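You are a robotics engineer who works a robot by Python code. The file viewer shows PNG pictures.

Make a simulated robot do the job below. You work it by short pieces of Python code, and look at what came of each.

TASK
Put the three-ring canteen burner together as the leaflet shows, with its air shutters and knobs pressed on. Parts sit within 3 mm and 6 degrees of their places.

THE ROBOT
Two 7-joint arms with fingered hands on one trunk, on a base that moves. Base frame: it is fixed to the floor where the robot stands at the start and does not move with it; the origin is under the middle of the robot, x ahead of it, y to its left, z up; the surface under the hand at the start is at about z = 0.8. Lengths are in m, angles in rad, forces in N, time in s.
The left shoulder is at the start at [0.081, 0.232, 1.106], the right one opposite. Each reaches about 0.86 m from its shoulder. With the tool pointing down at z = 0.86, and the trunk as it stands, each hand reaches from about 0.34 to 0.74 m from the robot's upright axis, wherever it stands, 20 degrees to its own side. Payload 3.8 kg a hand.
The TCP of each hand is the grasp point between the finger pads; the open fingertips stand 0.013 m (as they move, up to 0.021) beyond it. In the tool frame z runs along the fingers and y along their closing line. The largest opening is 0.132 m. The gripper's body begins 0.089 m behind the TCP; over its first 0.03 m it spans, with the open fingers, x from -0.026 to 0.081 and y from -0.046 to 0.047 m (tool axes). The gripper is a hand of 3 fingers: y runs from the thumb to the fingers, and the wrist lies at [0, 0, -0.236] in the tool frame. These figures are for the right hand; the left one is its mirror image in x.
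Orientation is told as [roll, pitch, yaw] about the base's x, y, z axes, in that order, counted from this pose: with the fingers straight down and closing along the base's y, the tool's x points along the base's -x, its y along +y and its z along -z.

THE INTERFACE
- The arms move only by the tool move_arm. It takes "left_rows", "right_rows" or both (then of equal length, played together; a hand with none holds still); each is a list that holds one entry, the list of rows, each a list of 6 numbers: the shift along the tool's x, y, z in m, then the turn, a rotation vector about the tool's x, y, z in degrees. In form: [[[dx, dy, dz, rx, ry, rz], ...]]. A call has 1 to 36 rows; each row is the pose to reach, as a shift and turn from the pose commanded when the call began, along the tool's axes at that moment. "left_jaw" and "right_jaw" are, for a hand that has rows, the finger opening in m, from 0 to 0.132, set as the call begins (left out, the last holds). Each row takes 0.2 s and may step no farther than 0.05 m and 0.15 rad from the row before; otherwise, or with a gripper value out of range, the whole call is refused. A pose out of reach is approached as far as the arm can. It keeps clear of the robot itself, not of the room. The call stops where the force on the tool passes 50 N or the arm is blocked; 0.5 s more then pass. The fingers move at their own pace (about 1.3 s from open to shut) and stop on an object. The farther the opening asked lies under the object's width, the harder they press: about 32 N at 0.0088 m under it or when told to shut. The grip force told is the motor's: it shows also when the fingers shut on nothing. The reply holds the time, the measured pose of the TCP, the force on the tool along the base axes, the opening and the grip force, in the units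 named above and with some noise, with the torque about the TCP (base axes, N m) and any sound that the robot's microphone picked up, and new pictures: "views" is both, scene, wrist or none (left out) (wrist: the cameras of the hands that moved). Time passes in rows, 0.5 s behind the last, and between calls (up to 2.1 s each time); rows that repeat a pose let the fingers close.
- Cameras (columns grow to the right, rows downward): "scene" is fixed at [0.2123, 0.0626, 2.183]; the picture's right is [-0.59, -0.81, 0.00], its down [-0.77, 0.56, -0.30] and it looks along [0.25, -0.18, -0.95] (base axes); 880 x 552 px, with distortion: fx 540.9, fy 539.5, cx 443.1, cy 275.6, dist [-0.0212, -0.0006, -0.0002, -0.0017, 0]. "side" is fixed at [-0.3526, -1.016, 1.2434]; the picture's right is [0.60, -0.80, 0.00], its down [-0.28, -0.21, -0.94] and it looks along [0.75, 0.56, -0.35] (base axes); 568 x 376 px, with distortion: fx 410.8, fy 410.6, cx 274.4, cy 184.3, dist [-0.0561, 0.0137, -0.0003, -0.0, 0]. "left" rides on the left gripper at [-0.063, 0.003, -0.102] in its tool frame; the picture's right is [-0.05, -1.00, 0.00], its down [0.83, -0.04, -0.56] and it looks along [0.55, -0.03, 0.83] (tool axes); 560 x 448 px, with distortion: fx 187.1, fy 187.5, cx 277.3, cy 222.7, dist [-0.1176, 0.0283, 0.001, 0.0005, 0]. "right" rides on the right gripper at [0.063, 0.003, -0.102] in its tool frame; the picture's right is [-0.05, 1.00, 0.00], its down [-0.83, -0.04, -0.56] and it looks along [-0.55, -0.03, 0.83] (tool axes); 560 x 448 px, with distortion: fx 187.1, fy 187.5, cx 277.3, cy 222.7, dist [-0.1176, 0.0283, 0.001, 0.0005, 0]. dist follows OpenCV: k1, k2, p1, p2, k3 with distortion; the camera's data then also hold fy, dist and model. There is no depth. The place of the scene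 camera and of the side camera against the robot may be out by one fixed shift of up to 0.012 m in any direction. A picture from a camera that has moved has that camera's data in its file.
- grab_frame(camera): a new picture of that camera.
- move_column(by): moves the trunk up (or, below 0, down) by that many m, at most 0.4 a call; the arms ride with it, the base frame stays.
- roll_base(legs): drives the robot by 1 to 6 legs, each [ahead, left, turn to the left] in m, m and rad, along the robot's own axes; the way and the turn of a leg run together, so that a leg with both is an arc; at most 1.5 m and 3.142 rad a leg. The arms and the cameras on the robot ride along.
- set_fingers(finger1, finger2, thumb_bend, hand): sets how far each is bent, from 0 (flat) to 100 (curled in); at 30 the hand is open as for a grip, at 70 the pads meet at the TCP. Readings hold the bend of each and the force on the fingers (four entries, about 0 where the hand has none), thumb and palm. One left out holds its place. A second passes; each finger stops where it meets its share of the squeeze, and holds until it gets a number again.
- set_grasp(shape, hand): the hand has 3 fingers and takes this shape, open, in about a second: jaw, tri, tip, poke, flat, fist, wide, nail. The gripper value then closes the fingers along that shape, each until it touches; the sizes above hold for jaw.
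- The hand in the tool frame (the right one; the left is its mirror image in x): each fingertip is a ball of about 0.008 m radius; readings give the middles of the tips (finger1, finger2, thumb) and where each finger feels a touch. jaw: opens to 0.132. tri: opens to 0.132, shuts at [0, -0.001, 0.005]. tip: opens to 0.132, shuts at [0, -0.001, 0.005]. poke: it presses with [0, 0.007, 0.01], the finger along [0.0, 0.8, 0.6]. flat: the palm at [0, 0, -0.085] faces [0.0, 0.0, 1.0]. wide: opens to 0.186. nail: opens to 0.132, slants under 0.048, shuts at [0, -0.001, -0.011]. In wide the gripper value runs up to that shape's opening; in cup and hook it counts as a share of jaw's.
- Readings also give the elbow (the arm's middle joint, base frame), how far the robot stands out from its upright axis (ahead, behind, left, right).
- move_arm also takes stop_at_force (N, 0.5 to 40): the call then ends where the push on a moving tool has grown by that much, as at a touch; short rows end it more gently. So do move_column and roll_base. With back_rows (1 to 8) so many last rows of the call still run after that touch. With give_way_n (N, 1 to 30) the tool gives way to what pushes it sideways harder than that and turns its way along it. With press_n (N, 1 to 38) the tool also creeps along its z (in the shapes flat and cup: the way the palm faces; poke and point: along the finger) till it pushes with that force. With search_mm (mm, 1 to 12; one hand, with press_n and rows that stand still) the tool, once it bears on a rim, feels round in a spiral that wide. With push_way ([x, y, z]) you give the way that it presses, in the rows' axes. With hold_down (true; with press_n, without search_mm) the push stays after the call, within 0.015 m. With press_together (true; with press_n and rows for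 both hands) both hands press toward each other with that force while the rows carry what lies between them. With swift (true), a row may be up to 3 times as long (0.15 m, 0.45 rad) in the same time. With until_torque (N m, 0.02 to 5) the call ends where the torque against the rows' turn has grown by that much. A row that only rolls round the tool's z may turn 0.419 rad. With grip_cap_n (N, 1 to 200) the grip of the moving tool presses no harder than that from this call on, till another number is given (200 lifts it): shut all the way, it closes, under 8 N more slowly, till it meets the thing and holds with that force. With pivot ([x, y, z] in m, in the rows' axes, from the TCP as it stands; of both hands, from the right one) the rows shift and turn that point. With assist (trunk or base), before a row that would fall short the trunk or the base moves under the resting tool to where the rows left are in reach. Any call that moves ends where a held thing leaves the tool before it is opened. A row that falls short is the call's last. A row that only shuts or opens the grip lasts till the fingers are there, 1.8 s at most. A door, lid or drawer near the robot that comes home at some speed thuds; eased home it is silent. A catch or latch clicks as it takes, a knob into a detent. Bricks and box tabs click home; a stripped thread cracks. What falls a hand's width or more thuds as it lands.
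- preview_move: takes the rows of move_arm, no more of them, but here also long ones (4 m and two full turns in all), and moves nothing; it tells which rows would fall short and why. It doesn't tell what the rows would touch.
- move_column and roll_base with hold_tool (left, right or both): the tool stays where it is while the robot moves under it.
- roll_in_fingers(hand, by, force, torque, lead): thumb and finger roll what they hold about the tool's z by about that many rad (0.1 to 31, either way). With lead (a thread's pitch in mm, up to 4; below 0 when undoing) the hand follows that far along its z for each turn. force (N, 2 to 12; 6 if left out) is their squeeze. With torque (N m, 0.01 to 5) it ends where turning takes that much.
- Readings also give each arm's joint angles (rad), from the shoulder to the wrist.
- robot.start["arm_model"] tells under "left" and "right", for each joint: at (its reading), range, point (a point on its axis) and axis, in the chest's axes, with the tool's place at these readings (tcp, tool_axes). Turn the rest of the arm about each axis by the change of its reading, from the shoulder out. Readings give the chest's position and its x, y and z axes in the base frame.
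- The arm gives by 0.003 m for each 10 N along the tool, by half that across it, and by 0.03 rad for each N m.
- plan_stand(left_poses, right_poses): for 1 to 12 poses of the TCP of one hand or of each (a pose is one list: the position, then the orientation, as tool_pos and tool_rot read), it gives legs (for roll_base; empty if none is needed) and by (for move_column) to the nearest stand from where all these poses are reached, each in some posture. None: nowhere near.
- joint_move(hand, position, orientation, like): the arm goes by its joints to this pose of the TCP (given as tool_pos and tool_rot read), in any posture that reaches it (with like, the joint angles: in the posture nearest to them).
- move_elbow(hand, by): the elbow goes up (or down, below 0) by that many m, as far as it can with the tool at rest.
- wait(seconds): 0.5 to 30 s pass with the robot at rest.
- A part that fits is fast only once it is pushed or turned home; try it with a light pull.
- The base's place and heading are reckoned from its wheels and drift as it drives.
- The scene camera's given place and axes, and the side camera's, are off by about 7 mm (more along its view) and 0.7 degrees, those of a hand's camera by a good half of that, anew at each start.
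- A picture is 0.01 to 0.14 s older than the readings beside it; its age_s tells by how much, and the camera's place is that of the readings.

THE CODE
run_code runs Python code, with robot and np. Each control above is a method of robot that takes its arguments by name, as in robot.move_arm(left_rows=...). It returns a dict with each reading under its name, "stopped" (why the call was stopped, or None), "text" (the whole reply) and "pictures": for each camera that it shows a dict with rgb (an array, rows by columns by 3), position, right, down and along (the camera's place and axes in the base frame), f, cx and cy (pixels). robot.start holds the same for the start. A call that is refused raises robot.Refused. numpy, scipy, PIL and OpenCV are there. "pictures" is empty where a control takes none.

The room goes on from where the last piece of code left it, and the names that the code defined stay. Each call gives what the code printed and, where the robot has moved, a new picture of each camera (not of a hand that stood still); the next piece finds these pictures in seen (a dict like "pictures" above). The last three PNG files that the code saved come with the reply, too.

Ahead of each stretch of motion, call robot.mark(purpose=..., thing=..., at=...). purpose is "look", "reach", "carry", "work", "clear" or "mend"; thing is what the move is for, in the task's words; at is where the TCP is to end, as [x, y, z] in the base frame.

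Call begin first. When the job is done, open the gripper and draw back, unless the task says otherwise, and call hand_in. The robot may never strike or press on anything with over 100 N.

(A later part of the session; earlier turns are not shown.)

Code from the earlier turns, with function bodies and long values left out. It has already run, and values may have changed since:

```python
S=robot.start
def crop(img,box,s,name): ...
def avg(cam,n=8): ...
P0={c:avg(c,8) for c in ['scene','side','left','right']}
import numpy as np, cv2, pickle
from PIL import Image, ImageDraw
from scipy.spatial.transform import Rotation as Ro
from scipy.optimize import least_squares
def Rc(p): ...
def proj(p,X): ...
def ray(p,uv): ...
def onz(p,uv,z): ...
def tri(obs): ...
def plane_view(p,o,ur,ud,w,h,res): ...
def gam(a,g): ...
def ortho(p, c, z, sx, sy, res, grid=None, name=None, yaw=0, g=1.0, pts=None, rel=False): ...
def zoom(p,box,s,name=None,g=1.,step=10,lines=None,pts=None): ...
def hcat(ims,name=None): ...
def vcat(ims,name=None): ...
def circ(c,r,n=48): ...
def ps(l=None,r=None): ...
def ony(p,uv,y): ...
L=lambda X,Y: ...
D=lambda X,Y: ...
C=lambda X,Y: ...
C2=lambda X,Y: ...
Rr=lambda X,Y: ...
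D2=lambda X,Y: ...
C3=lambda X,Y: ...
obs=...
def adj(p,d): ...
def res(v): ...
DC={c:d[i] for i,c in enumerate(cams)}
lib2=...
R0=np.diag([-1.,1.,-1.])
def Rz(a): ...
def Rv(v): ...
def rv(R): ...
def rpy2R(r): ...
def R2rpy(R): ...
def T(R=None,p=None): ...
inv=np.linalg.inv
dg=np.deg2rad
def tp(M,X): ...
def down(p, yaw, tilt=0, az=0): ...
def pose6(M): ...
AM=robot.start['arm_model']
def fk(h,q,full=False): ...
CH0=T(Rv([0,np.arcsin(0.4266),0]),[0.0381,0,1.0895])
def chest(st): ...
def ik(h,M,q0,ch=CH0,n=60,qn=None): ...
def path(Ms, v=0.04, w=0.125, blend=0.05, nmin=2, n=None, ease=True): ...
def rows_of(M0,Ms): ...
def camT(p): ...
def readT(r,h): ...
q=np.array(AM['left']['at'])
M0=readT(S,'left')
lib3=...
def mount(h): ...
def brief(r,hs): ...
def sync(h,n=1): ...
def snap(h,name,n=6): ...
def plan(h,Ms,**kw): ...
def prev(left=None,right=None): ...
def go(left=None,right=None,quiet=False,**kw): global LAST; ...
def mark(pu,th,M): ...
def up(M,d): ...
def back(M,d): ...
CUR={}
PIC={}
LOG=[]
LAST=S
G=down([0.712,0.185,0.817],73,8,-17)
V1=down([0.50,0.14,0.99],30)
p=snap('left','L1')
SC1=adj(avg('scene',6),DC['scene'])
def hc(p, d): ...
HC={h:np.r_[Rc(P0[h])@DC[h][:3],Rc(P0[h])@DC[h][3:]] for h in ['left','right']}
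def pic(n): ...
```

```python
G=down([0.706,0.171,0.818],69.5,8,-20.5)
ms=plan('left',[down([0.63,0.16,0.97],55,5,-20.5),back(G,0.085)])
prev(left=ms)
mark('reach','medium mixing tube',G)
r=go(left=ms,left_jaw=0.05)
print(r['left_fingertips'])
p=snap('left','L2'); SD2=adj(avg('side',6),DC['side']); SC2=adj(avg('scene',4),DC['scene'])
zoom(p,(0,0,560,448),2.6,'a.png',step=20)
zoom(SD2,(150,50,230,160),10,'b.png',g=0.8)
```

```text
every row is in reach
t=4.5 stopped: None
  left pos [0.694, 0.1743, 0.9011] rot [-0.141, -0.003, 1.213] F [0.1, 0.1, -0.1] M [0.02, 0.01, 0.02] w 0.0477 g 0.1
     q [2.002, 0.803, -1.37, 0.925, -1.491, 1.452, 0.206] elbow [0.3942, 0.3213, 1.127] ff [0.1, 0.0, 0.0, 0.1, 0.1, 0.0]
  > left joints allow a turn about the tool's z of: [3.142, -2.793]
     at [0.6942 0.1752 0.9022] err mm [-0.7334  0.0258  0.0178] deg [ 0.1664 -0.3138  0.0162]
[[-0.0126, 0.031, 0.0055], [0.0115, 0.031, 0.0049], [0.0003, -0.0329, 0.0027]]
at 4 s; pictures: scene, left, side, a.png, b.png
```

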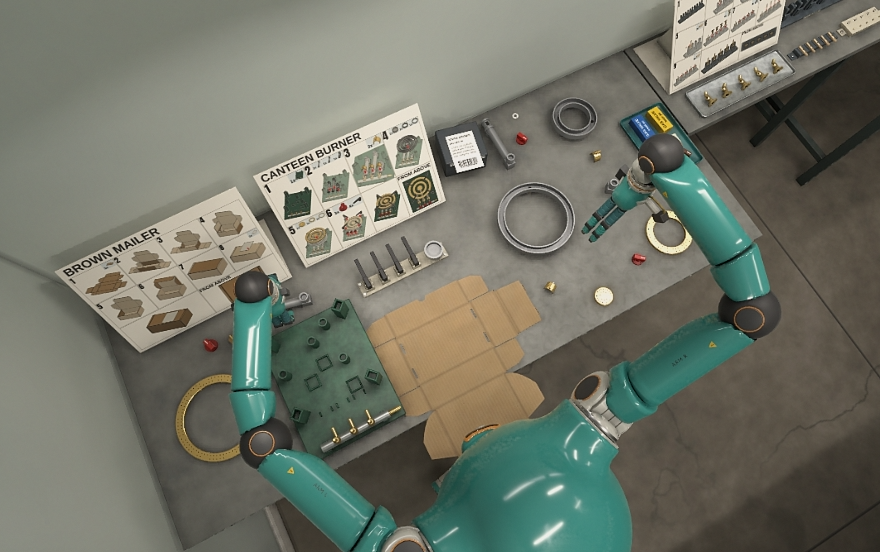

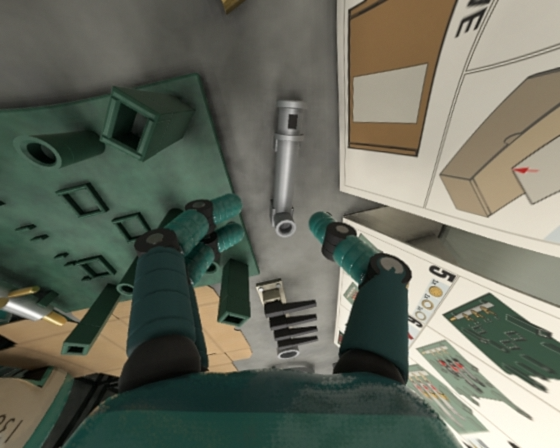

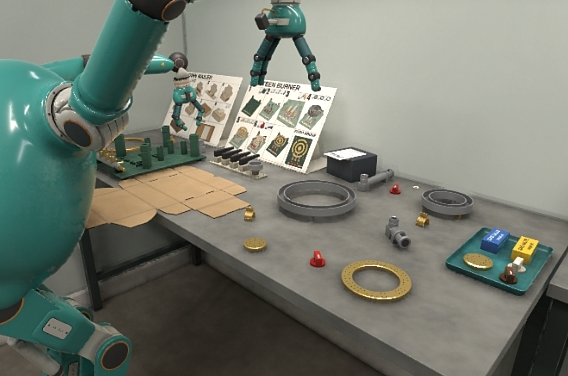

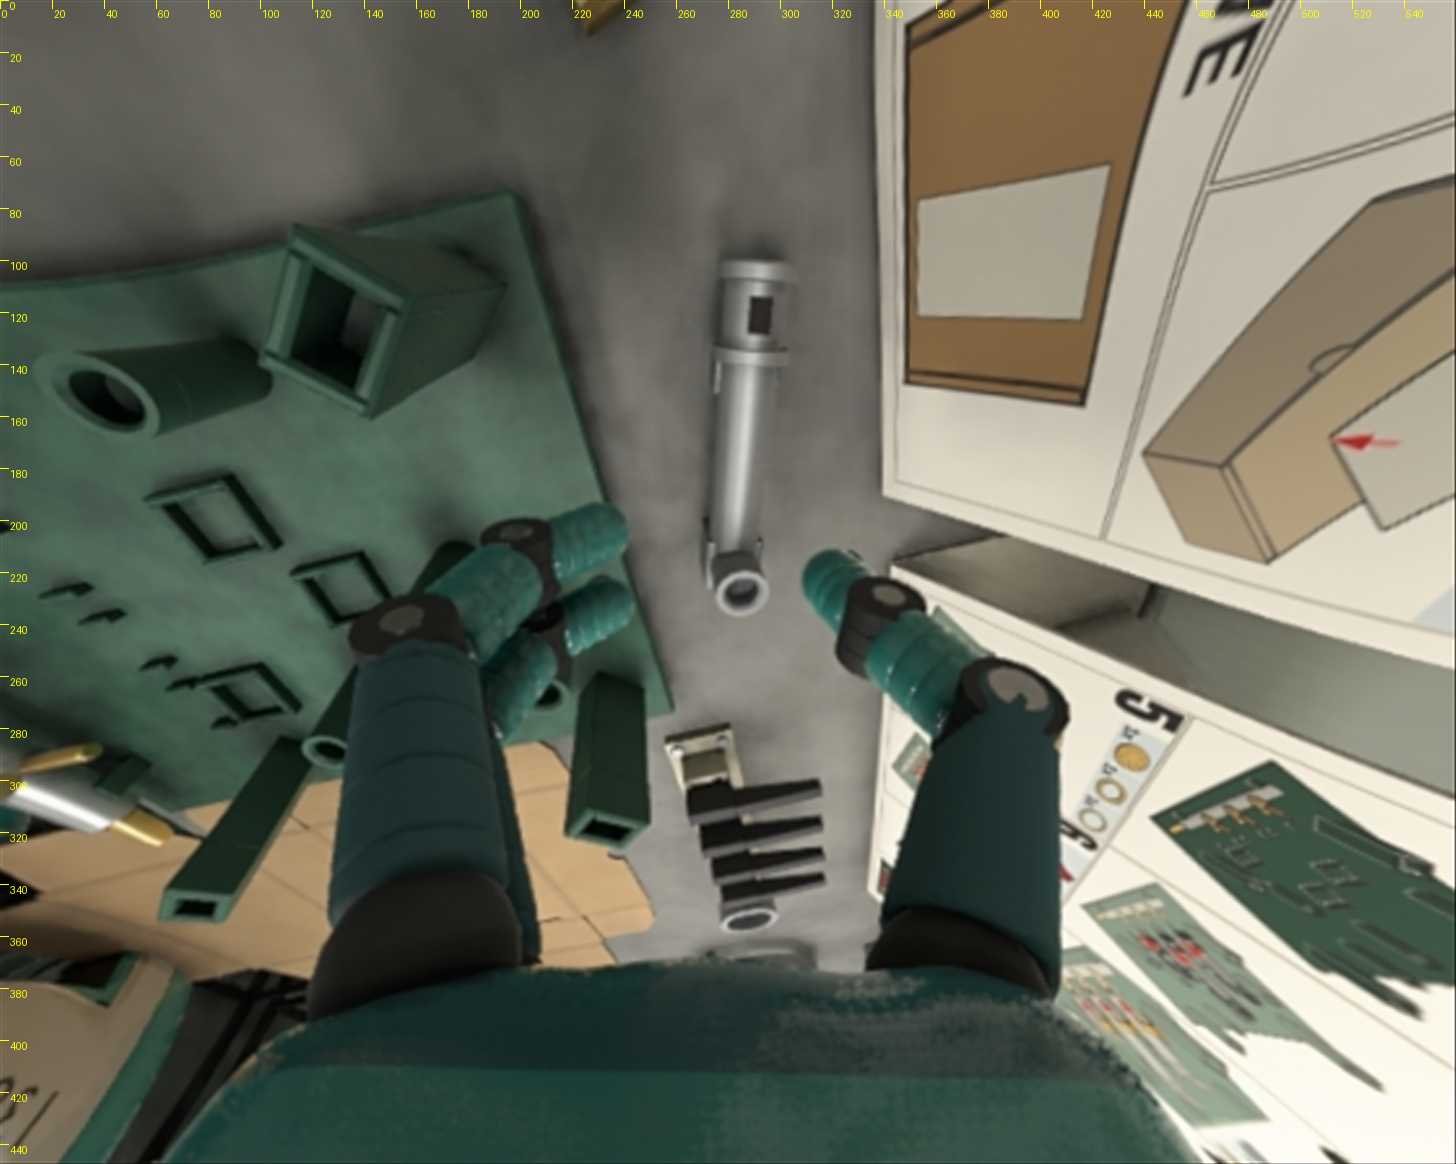

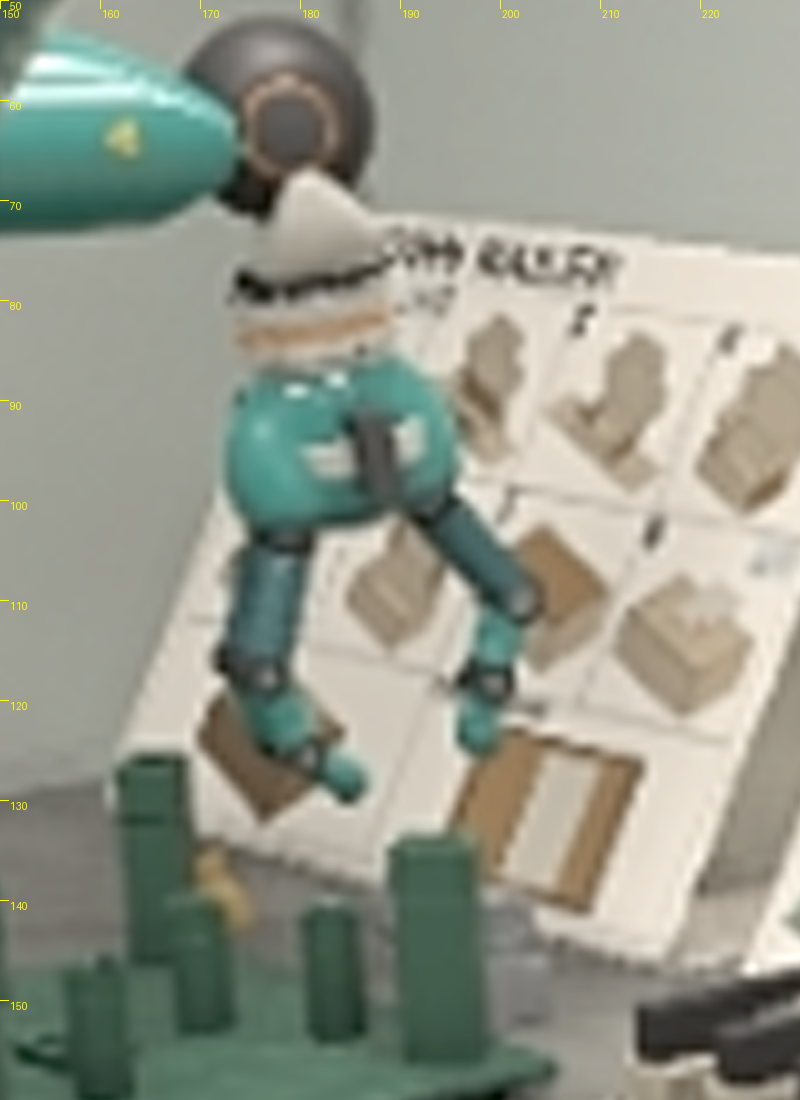

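```python
def toolcam(p):
    q=dict(p); M=inv(p['tool'])@camT(p); q['position']=M[:3,3]; q['right'],q['down'],q['along']=M[:3,:3].T; return q
def onx(p,uv,x):
    v=ray(p,uv); t=(x-p['position'][0])/v[...,0]; return p['position']+v*np.asarray(t)[...,None]
a=toolcam(pic('L1')); b=toolcam(pic('L2'))
for nm,c,uv,x in [('PIP',a,(137,243),-0.023),('DIP',a,(153,207),-0.0215),('tPIP',a,(397,266),-0.012),('tDIP',a,(390,231),-0.010),('PIP',b,(155,239),-0.023),('DIP',b,(199,204),-0.0215),('tPIP',b,(392,264),-0.012),('tDIP',b,(342,229),-0.010)]:
    print(nm,onx(c,uv,x))
M=PIC['L2']['tool']
im=Image.fromarray(plane_view(SD2,tp(M,[0,0,-0.06]),-M[:3,1],M[:3,2],700,700,0.0003)); d=ImageDraw.Draw(im,'RGBA')
for k in range(-10,11):
    d.line([(350+k*33.33,0),(350+k*33.33,700)],fill=(255,0,0,60 if k%5 else 160)); d.line([(0,350+k*33.33),(700,350+k*33.33)],fill=(255,0,0,60 if (k-6)%5 else 160))
im.save('a.png')
tips=r['left_fingertips']
zoom(b,(170,170,380,290),7,'b.png',g=0.8,pts=tips+[[0,0,0]])
zoom(pic('L2'),(240,85,340,245),8,'c.png',g=0.9)
```

```text
PIP [-0.023   0.0473 -0.0565]
DIP [-0.0215  0.0573 -0.0294]
tPIP [-0.012  -0.0492 -0.0522]
tDIP [-0.01   -0.0617 -0.0246]
PIP [-0.023   0.0421 -0.054 ]
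DIP [-0.0215  0.0367 -0.0251]
tPIP [-0.012  -0.0476 -0.0511]
tDIP [-0.01   -0.0346 -0.0244]
at 4 s; pictures: a.png, b.png, c.png
```

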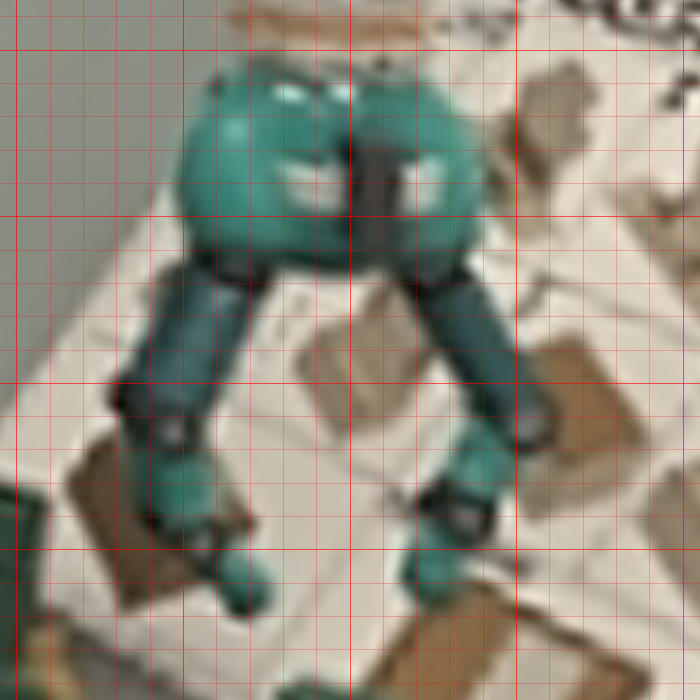

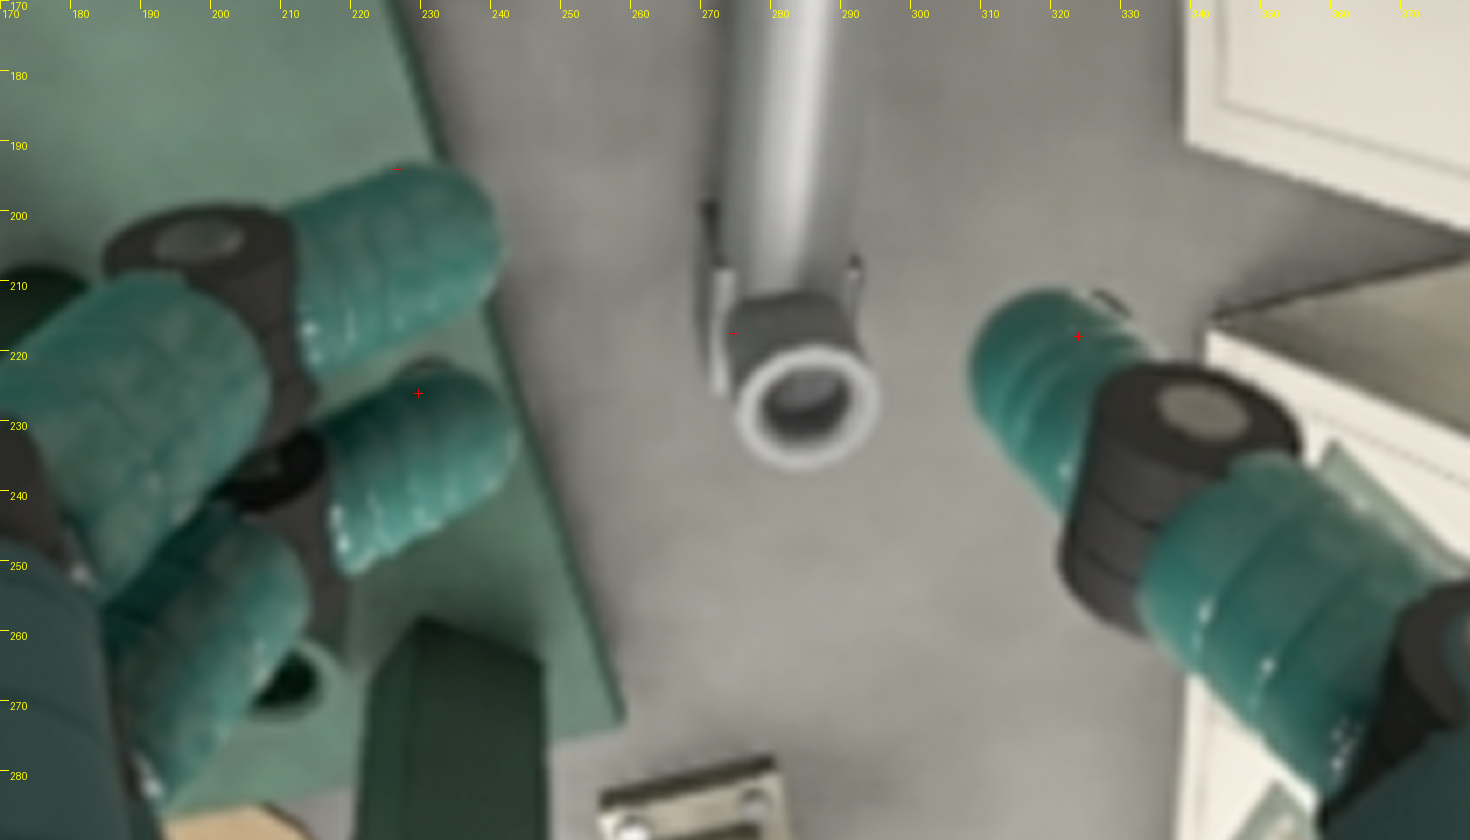

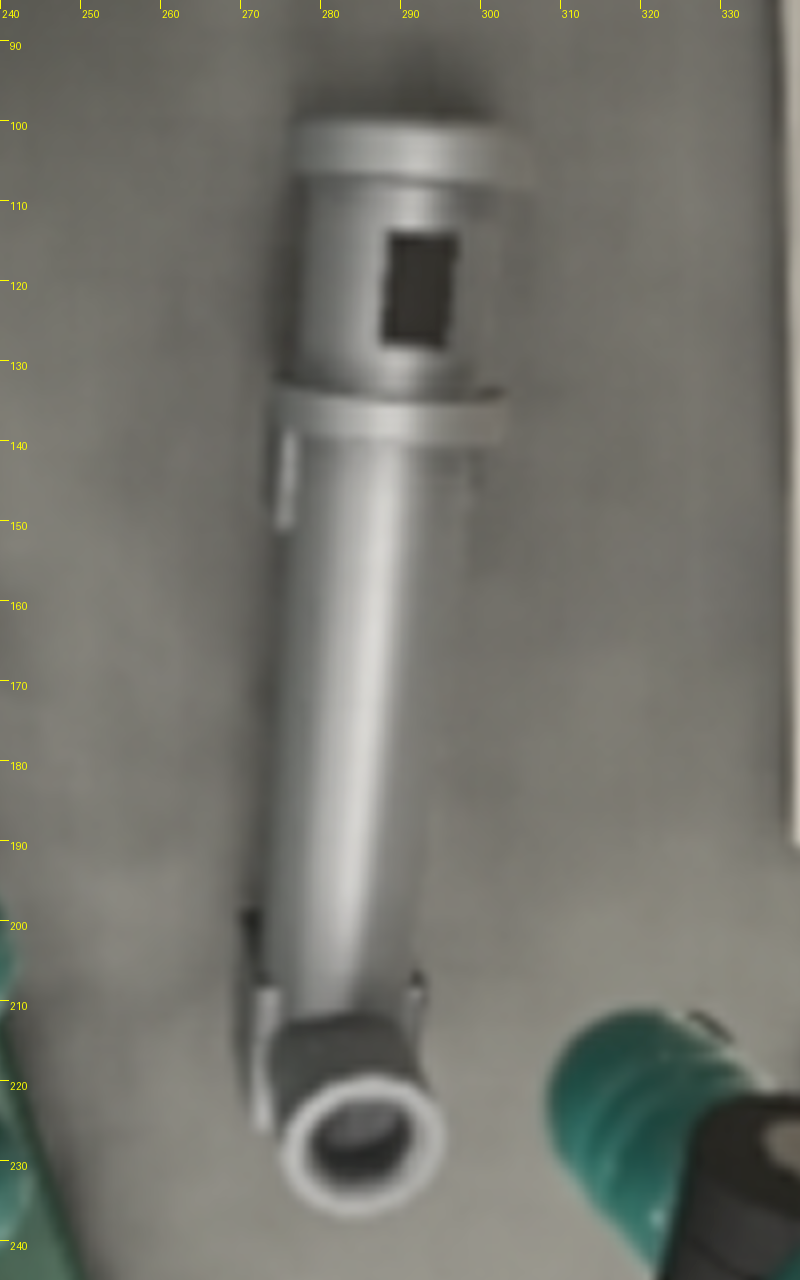

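```python
lib4=r'''
from scipy.ndimage import map_coordinates, gaussian_filter, gaussian_filter1d
def seg(a,b,n=6,m=0.15):
    t=np.linspace(m,1-m,n)[:,None]; a=np.asarray(a,float); b=np.asarray(b,float)
    return a+(b-a)*t, np.tile((b-a)/np.linalg.norm(b-a),(n,1))
def arc(c,r,n=24,a0=0,a1=360,ax=None):
    a=dg(a0+(a1-a0)*(np.arange(n)+.5)/n); e1,e2=(np.array([1.,0,0]),np.array([0,1.,0])) if ax is None else map(np.array,ax)
    return np.asarray(c)+r*(np.outer(np.cos(a),e1)+np.outer(np.sin(a),e2)), -np.outer(np.sin(a),e1)+np.outer(np.cos(a),e2)
def cat(*cs): return np.vstack([c[0] for c in cs]),np.vstack([c[1] for c in cs])
def rect(c,a,b,yaw=0,n=5,m=0.15):
    R=Rz(dg(yaw)); P=[np.asarray(c)+R@[sx*a,sy*b,0] for sx,sy in [(1,-1),(1,1),(-1,1),(-1,-1)]]
    return cat(*[seg(P[i],P[(i+1)%4],n,m) for i in range(4)])
def cylsil(a,b,r,cam,n=6,m=0.1,sides=(1,-1)):
    a=np.asarray(a,float); b=np.asarray(b,float); t=(b-a)/np.linalg.norm(b-a); w=cam-a; w=w-t*(w@t); D=np.linalg.norm(w); w/=D; s=np.cross(t,w)
    return cat(*[seg(a+r*(w*r/D+k*s*np.sqrt(1-(r/D)**2)),b+r*(w*r/D+k*s*np.sqrt(1-(r/D)**2)),n,m) for k in sides])
def xf(M,c): return tp(M,c[0]),c[1]@M[:3,:3].T
def fimg(p):
    a=p['rgb'].astype(np.float32); return np.sqrt(a)*16
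def find(p,c,rng=2.5,pol=0):
    uv=proj(p,c[0]); t=proj(p,c[0]+1e-4*c[1])-uv; t/=np.linalg.norm(t,axis=1,keepdims=True)+1e-12; nn=np.c_[-t[:,1],t[:,0]]
    s=np.arange(-rng-1.5,rng+1.51,0.125); A=fimg(p)
    pr=0
    for k in (-0.8,0,0.8):
        q=uv[:,None]+s[None,:,None]*nn[:,None]+k*t[:,None]
        pr=pr+cv2.remap(A,q[...,0].astype(np.float32),q[...,1].astype(np.float32),cv2.INTER_CUBIC,borderMode=cv2.BORDER_REPLICATE)/3
    g=gaussian_filter1d(pr,3.5,axis=1,order=1)*8
    mag=np.linalg.norm(g,axis=2) if pol==0 else np.maximum(pol*g.mean(2),0)*1.7
    pk=np.zeros_like(mag,bool); pk[:,1:-1]=(mag[:,1:-1]>=mag[:,:-2])&(mag[:,1:-1]>mag[:,2:])
    sc=mag*pk*np.exp(-0.5*(s/(0.7*rng))**2)*(np.abs(s)<=rng)
    i=sc.argmax(1); j=np.arange(len(i)); st=mag[j,i]*(sc[j,i]>0)
    H,W=A.shape[:2]; cz=(c[0]-p['position'])@Rc(p)[2]
    ok=(uv[:,0]>3)&(uv[:,0]<W-4)&(uv[:,1]>3)&(uv[:,1]<H-4)&(cz>0.01)
    if p.get('mask') is not None:
        ok&=~p['mask'][np.clip(uv[:,1].round().astype(int),0,H-1),np.clip(uv[:,0].round().astype(int),0,W-1)]
    return uv+s[i][:,None]*nn,nn,np.clip((st-3)/8,0,1)*ok
def efit(model,x0,sig,rngs=(4,3,2,1.5,1.5),extra=None,verbose=True,spx=0.4):
    # model(dict)-> list of (name,picture,curve,polarity); x0: dict; sig: dict of free names -> prior sigma
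    ks=list(sig); x=dict(x0); sg=np.array([sig[k] for k in ks]); v0=np.array([x0[k] for k in ks],float); v=np.zeros(len(ks))
    def mk(v):
        y=dict(x0); y.update(zip(ks,v0+v*sg)); return y
    for rng in rngs:
        F=[find(p,c,rng,pol) for nm,p,c,pol in model(mk(v))]
        def res(v,raw=False):
            y=mk(v); o=[((proj(p,c[0])-f[0])*f[1]).sum(1) for (nm,p,c,pol),f in zip(model(y),F)]
            if raw: return o
            e=np.concatenate([a*f[2] for a,f in zip(o,F)])/spx
            c=max(1.0,rng/2); e=np.sign(e)*c*np.sqrt(np.log1p((e/c)**2))
            return np.r_[e*0.6,v,(extra(y) if extra else [])]
        s=least_squares(res,v,max_nfev=12); v=s.x
    y=mk(v); sd=np.sqrt(np.diag(inv(s.jac.T@s.jac)))*sg
    if verbose:
        print(' '.join('%s=%.4f(%.4f)'%(k,y[k],e) for k,e in zip(ks,sd)))
        o=res(v,True); e=np.concatenate([a[f[2]>0.3] for a,f in zip(o,F)]); print('  n',len(e),'median px',np.median(np.abs(e)).round(2),'in 0.7px',(np.abs(e)<0.7).mean().round(2))
    return y
def show(p,curves,box,s,name=None,g=0.8,step=10,col=(255,0,255)):
    im=zoom(p,box,s,None,g,step); d=ImageDraw.Draw(im); o=np.array([int(round(b)) for b in box[:2]])
    for c in curves:
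        X=c[0] if isinstance(c,tuple) else np.atleast_2d(c)
        X=X[(X-p['position'])@Rc(p)[2]>0.01]
        for u,v in (proj(p,X)-o)*s: d.ellipse([u-1.3,v-1.3,u+1.3,v+1.3],fill=col)
    if name: im.save(name)
    return im
def bbox(p,X,m=10):
    uv=proj(p,X); return (*(uv.min(0)-m),*(uv.max(0)+m))
def polymask(polys,shape=(448,560)):
    m=np.zeros(shape,np.uint8)
    for P in polys: cv2.fillPoly(m,[np.int32(P)],1)
    return m>0
'''
open('lib4.py','w').write(lib4); exec(lib4)
zoom(pic('L1'),(105,0,420,200),5,'a.png',g=0.7)
zoom(pic('L2'),(0,60,280,370),5,'b.png',g=0.6)
zoom(SC2,(255,290,415,470),8,'c.png',g=0.7)
```

```text
at 4 s; pictures: a.png, b.png, c.png
```

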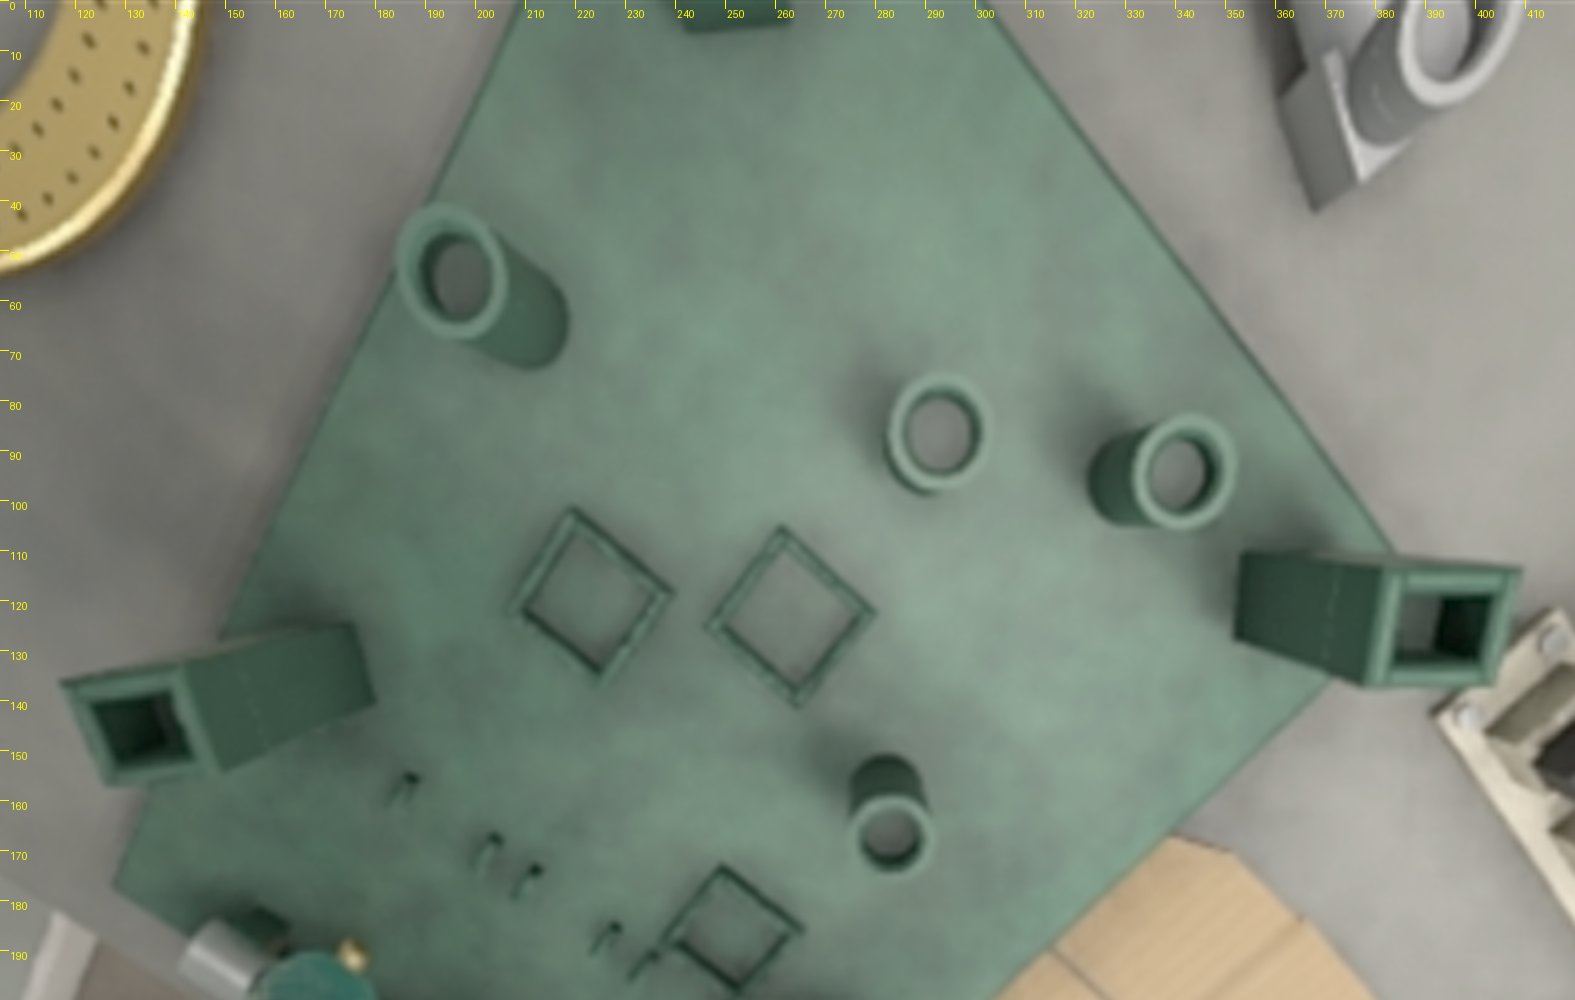

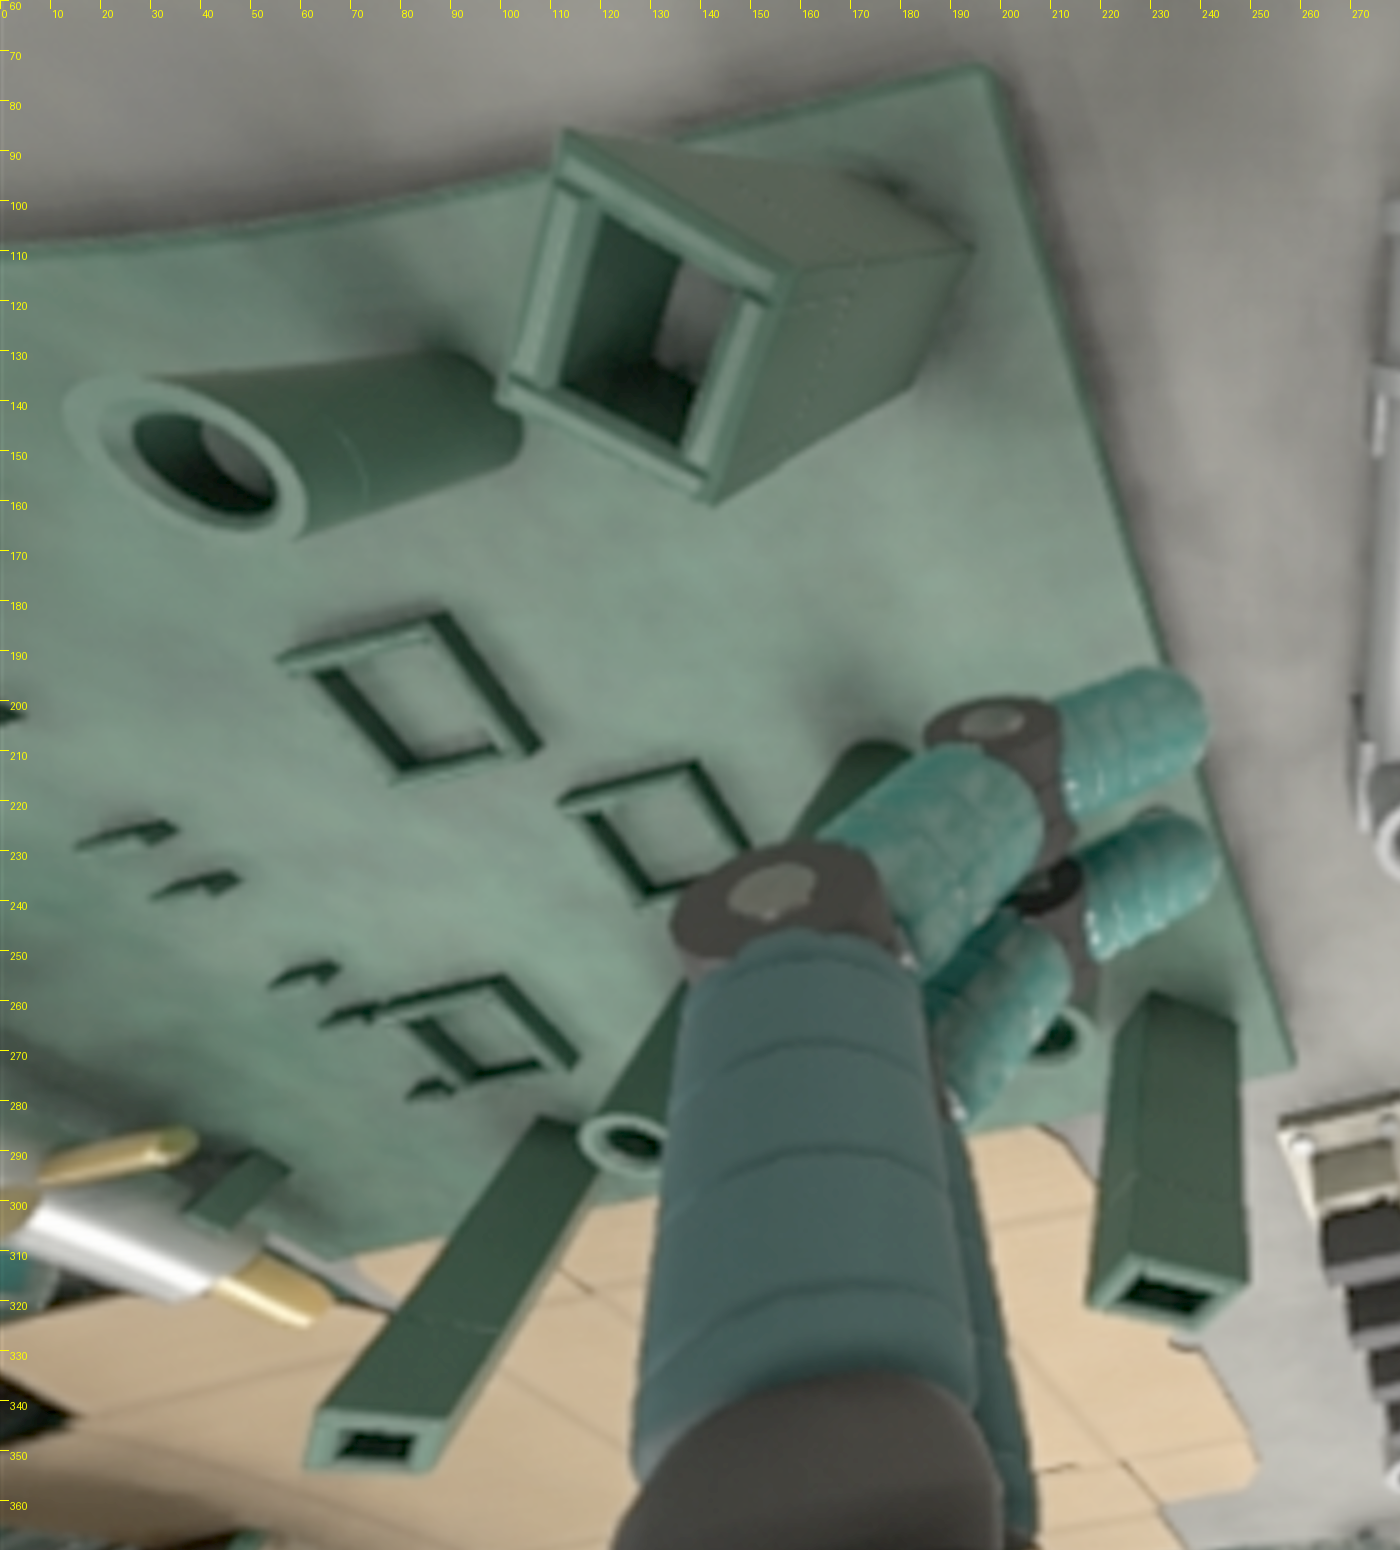

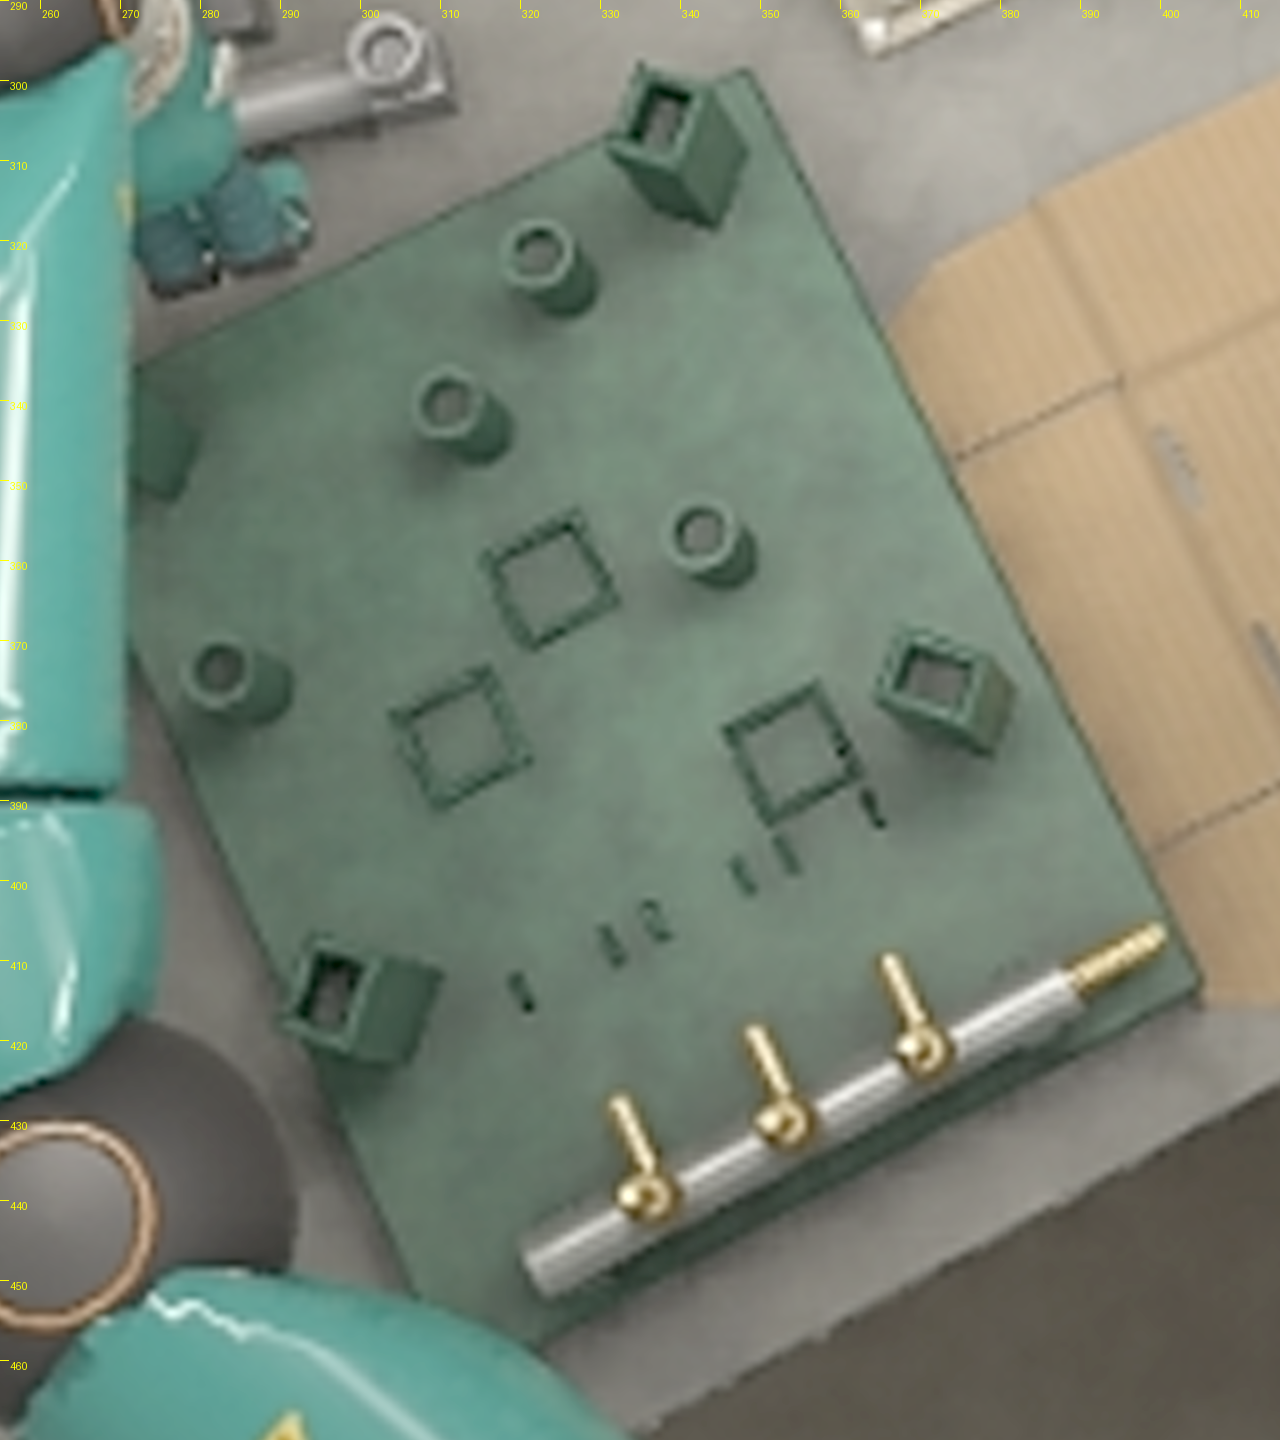

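```python
A=lambda X,Y:(105+X/5,Y/5); A2=lambda X,Y:(160+X/6,130+Y/6); B=lambda X,Y:(X/5,60+Y/5); Cc=lambda X,Y:(255+X/8,290+Y/8)
O={n:{({'left':'left0','right':'right0'}.get(c,c)):uv for c,uv in o.items()} for n,o in obs.items()}
def add(n,**k): O.setdefault(n,{}).update(k)
del O['pc']['scene']; del O['rp1']['left0']
add('rp4',L1=A(451,270),L2=B(187,459),scene=Cc(219,671)); add('rp3',L1=A(940,431),scene=Cc(448,404)); add('rp2',L1=A(1185,470),scene=Cc(539,252)); add('rp1',L1=A(892,834),L2=B(632,1144),scene=Cc(703,535))
add('sq1',L1=A(1441,628),L2=B(1167,1293),scene=Cc(660,119)); add('sq4',L1=A(143,726),scene=Cc(327,991),left0=(40+(229)/7-.43,250/7-.43)); add('sq3',L1=A2(661,655),L2=B(375,1442),scene=Cc(929,680)); add('sq2',L2=B(640,330))
add('k0',L1=A(792,617),L2=B(657,833),scene=Cc(550,580)); add('km',L1=A(594,597),L2=B(407,695),scene=Cc(461,738)); add('ks',L1=A(730,928),L2=B(478,1030),scene=Cc(793,752),left0=L(362,270))
add('v3',L1=A2(270,750),scene=Cc(922,1049)); add('v2',scene=Cc(783,1121)); add('v1',scene=Cc(645,1194))
add('n3',L1=A2(384,550),L2=B(180,1141),scene=Cc(888,955)); add('n2',L1=A2(247,462),scene=Cc(753,1027),left0=L(249,438)); add('n1',L1=A2(92,358),scene=Cc(617,1097),left0=L(153,422))
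add('pnl',L1=A(112,885),left0=L(36,514)); add('pfr',L2=B(1293,1065)); add('pc',scene=Cc(1203,988))
add('s3',L1=A2(978,551),left0=L(711,272),scene=Cc(1178,466),side=D(703,479)); add('s4',L1=A2(818,681),left0=L(680,446),side=D(545,520))
add('s2',L1=A2(1158,930)); add('cF',L1=A2(1053,470)); add('cE',L1=A2(355,900)); add('mt',L2=(240+362/8,85+1146/8),scene=Cc(385,48))
BASE={'scene':P0['scene'],'side':P0['side']}
def bundle(O,fixed={},sp=0.0003,sr=0.001):
    names=list(O); pn=sorted({c for o in O.values() for c in o if c not in BASE})
    def cam(v,c):
        if c in BASE: i=list(BASE).index(c); return adj(BASE[c],v[6*i:6*i+6])
        h=PIC[c]['hand']; k=24+6*pn.index(c); return hc(hc(PIC[c],v[k:k+6]),v[12:18] if h=='left' else v[18:24])
    n0=24+6*len(pn); v0=np.r_[DC['scene'],DC['side'],HC['left'],HC['right'],np.zeros(6*len(pn))]
    X0=np.array([tri([(cam(v0,c),uv) for c,uv in O[n].items()])[0] for n in names])
    flat=[names.index(n) for n in ['cA','cB','s1','s2','s3','s4','cC','cF','cE','cD']]
    by={c:([i for i,n in enumerate(names) if c in O[n]],np.array([O[n][c] for n in names if c in O[n]])) for c in list(BASE)+pn}
    def res(v):
        X=v[n0:].reshape(-1,3); o=[((proj(cam(v,c),X[i])-uv)/0.35).ravel() for c,(i,uv) in by.items()]
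        o+=[v[:12]/0.012,v[12:24]/np.tile([.004]*3+[.007]*3,2),v[24:n0]/np.tile([sp]*3+[sr]*3,len(pn)),(X[flat,2]-X[flat,2].mean())/0.0004]
        return np.concatenate(o)
    s=least_squares(res,np.r_[v0,X0.ravel()],loss='soft_l1',x_scale='jac'); v=s.x; X=v[n0:].reshape(-1,3); sd=np.sqrt(np.diag(inv(s.jac.T@s.jac)))
    print(v[:n0].reshape(-1,6)); print('sd',sd[12:24])
    for i,n in enumerate(names): print(n,X[i],[(c,np.round(proj(cam(v,c),X[i])-uv,1).tolist()) for c,uv in O[n].items() if np.abs(proj(cam(v,c),X[i])-uv).max()>0.5])
    return v,dict(zip(names,X))
v,XP=bundle(O)
DC['scene'],DC['side'],HC['left'],HC['right']=v[:24].reshape(4,6)
print('left cam in tool',(inv(PIC['L2']['tool'])@camT(pic('L2')))[:3,3])
```

```text
[[-0.0021  0.0045 -0.0106 -0.0049  0.0121 -0.0082]
 [-0.0071  0.0054 -0.0033 -0.0015  0.0023  0.0012]
 [ 0.0015 -0.0054 -0.0058  0.0058  0.0014  0.0039]
 [ 0.0018  0.0033  0.0023 -0.0055  0.0048  0.003 ]
 [-0.0002 -0.0002  0.0001  0.0009 -0.0001 -0.0003]
 [ 0.      0.0002 -0.0001 -0.0014 -0.0005  0.    ]
 [ 0.0002  0.     -0.      0.0002  0.0007  0.0004]
 [ 0.      0.      0.     -0.0001  0.0001  0.0001]]
sd [0.0013 0.0029 0.0032 0.0025 0.0027 0.0029 0.0032 0.0034 0.0039 0.0049 0.0046 0.0036]
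cA [ 0.4167 -0.3525  0.8008] []
cB [ 0.2973 -0.3333  0.8009] [('scene', [0.5, -0.5])]
s1 [ 0.4159 -0.2008  0.8009] []
s2 [ 0.3463 -0.1898  0.801 ] []
cC [ 0.4866 -0.2784  0.801 ] [('right0', [0.0, -0.5])]
cD [ 0.1374 -0.2113  0.8012] []
cE [0.1875 0.0983 0.801 ] []
cF [ 0.4828 -0.0009  0.8009] []
cap [ 0.2487 -0.5049  0.8056] []
wash [ 0.8188 -0.665   0.7976] []
st [ 0.4736 -0.7262  0.8453] []
lt [ 0.7028 -0.5462  0.8434] []
pc [0.314  0.0858 0.8122] [('scene', [0.1, -1.3])]
pfr [0.6367 0.0386 0.8114] []
v3 [0.3407 0.1626 0.8878] [('scene', [-0.7, 0.0])]
v2 [0.3475 0.2064 0.8855] [('scene', [-0.8, 0.3]), ('left0', [0.8, 0.0]), ('side', [0.2, -0.5])]
v1 [0.354  0.247  0.8918] []
n3 [0.374  0.1579 0.8328] [('left0', [0.7, -0.2]), ('side', [0.1, 1.0]), ('L1', [0.9, -0.7]), ('L2', [-1.1, 0.0])]
rp1 [0.5079 0.1318 0.8614] []
rp2 [0.6097 0.1245 0.8622] []
rp3 [0.5861 0.1719 0.8624] []
rp4 [0.5582 0.2703 0.8616] []
sq1 [0.6133 0.0703 0.8934] []
sq2 [0.6419 0.2593 0.8938] []
sq3 [0.4241 0.0985 0.8934] [('side', [-0.1, 0.6]), ('scene', [0.8, -0.2])]
cb [ 0.6089 -0.212   0.8432] []
sq4 [0.4525 0.2875 0.894 ] [('scene', [0.7, -0.0])]
k0 [0.5327 0.1802 0.8175] [('L1', [-0.9, -0.1])]
km [0.5083 0.229  0.8174] [('L1', [-1.9, -0.0])]
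ks [0.4443 0.1489 0.8165] [('L1', [-0.1, 0.7])]
n2 [0.3799 0.2015 0.8362] []
n1 [0.3867 0.2462 0.8353] [('L1', [0.6, 0.0]), ('left0', [-0.6, -0.0])]
pnl [0.3486 0.333  0.8118] []
s3 [0.4492 0.0004 0.8011] []
s4 [0.3793 0.0118 0.8011] []
mt [0.6989 0.1282 0.8468] []
left cam in tool [-0.0708  0.0019 -0.1038]
at 4 s; pictures: none, as the robot has not moved
```

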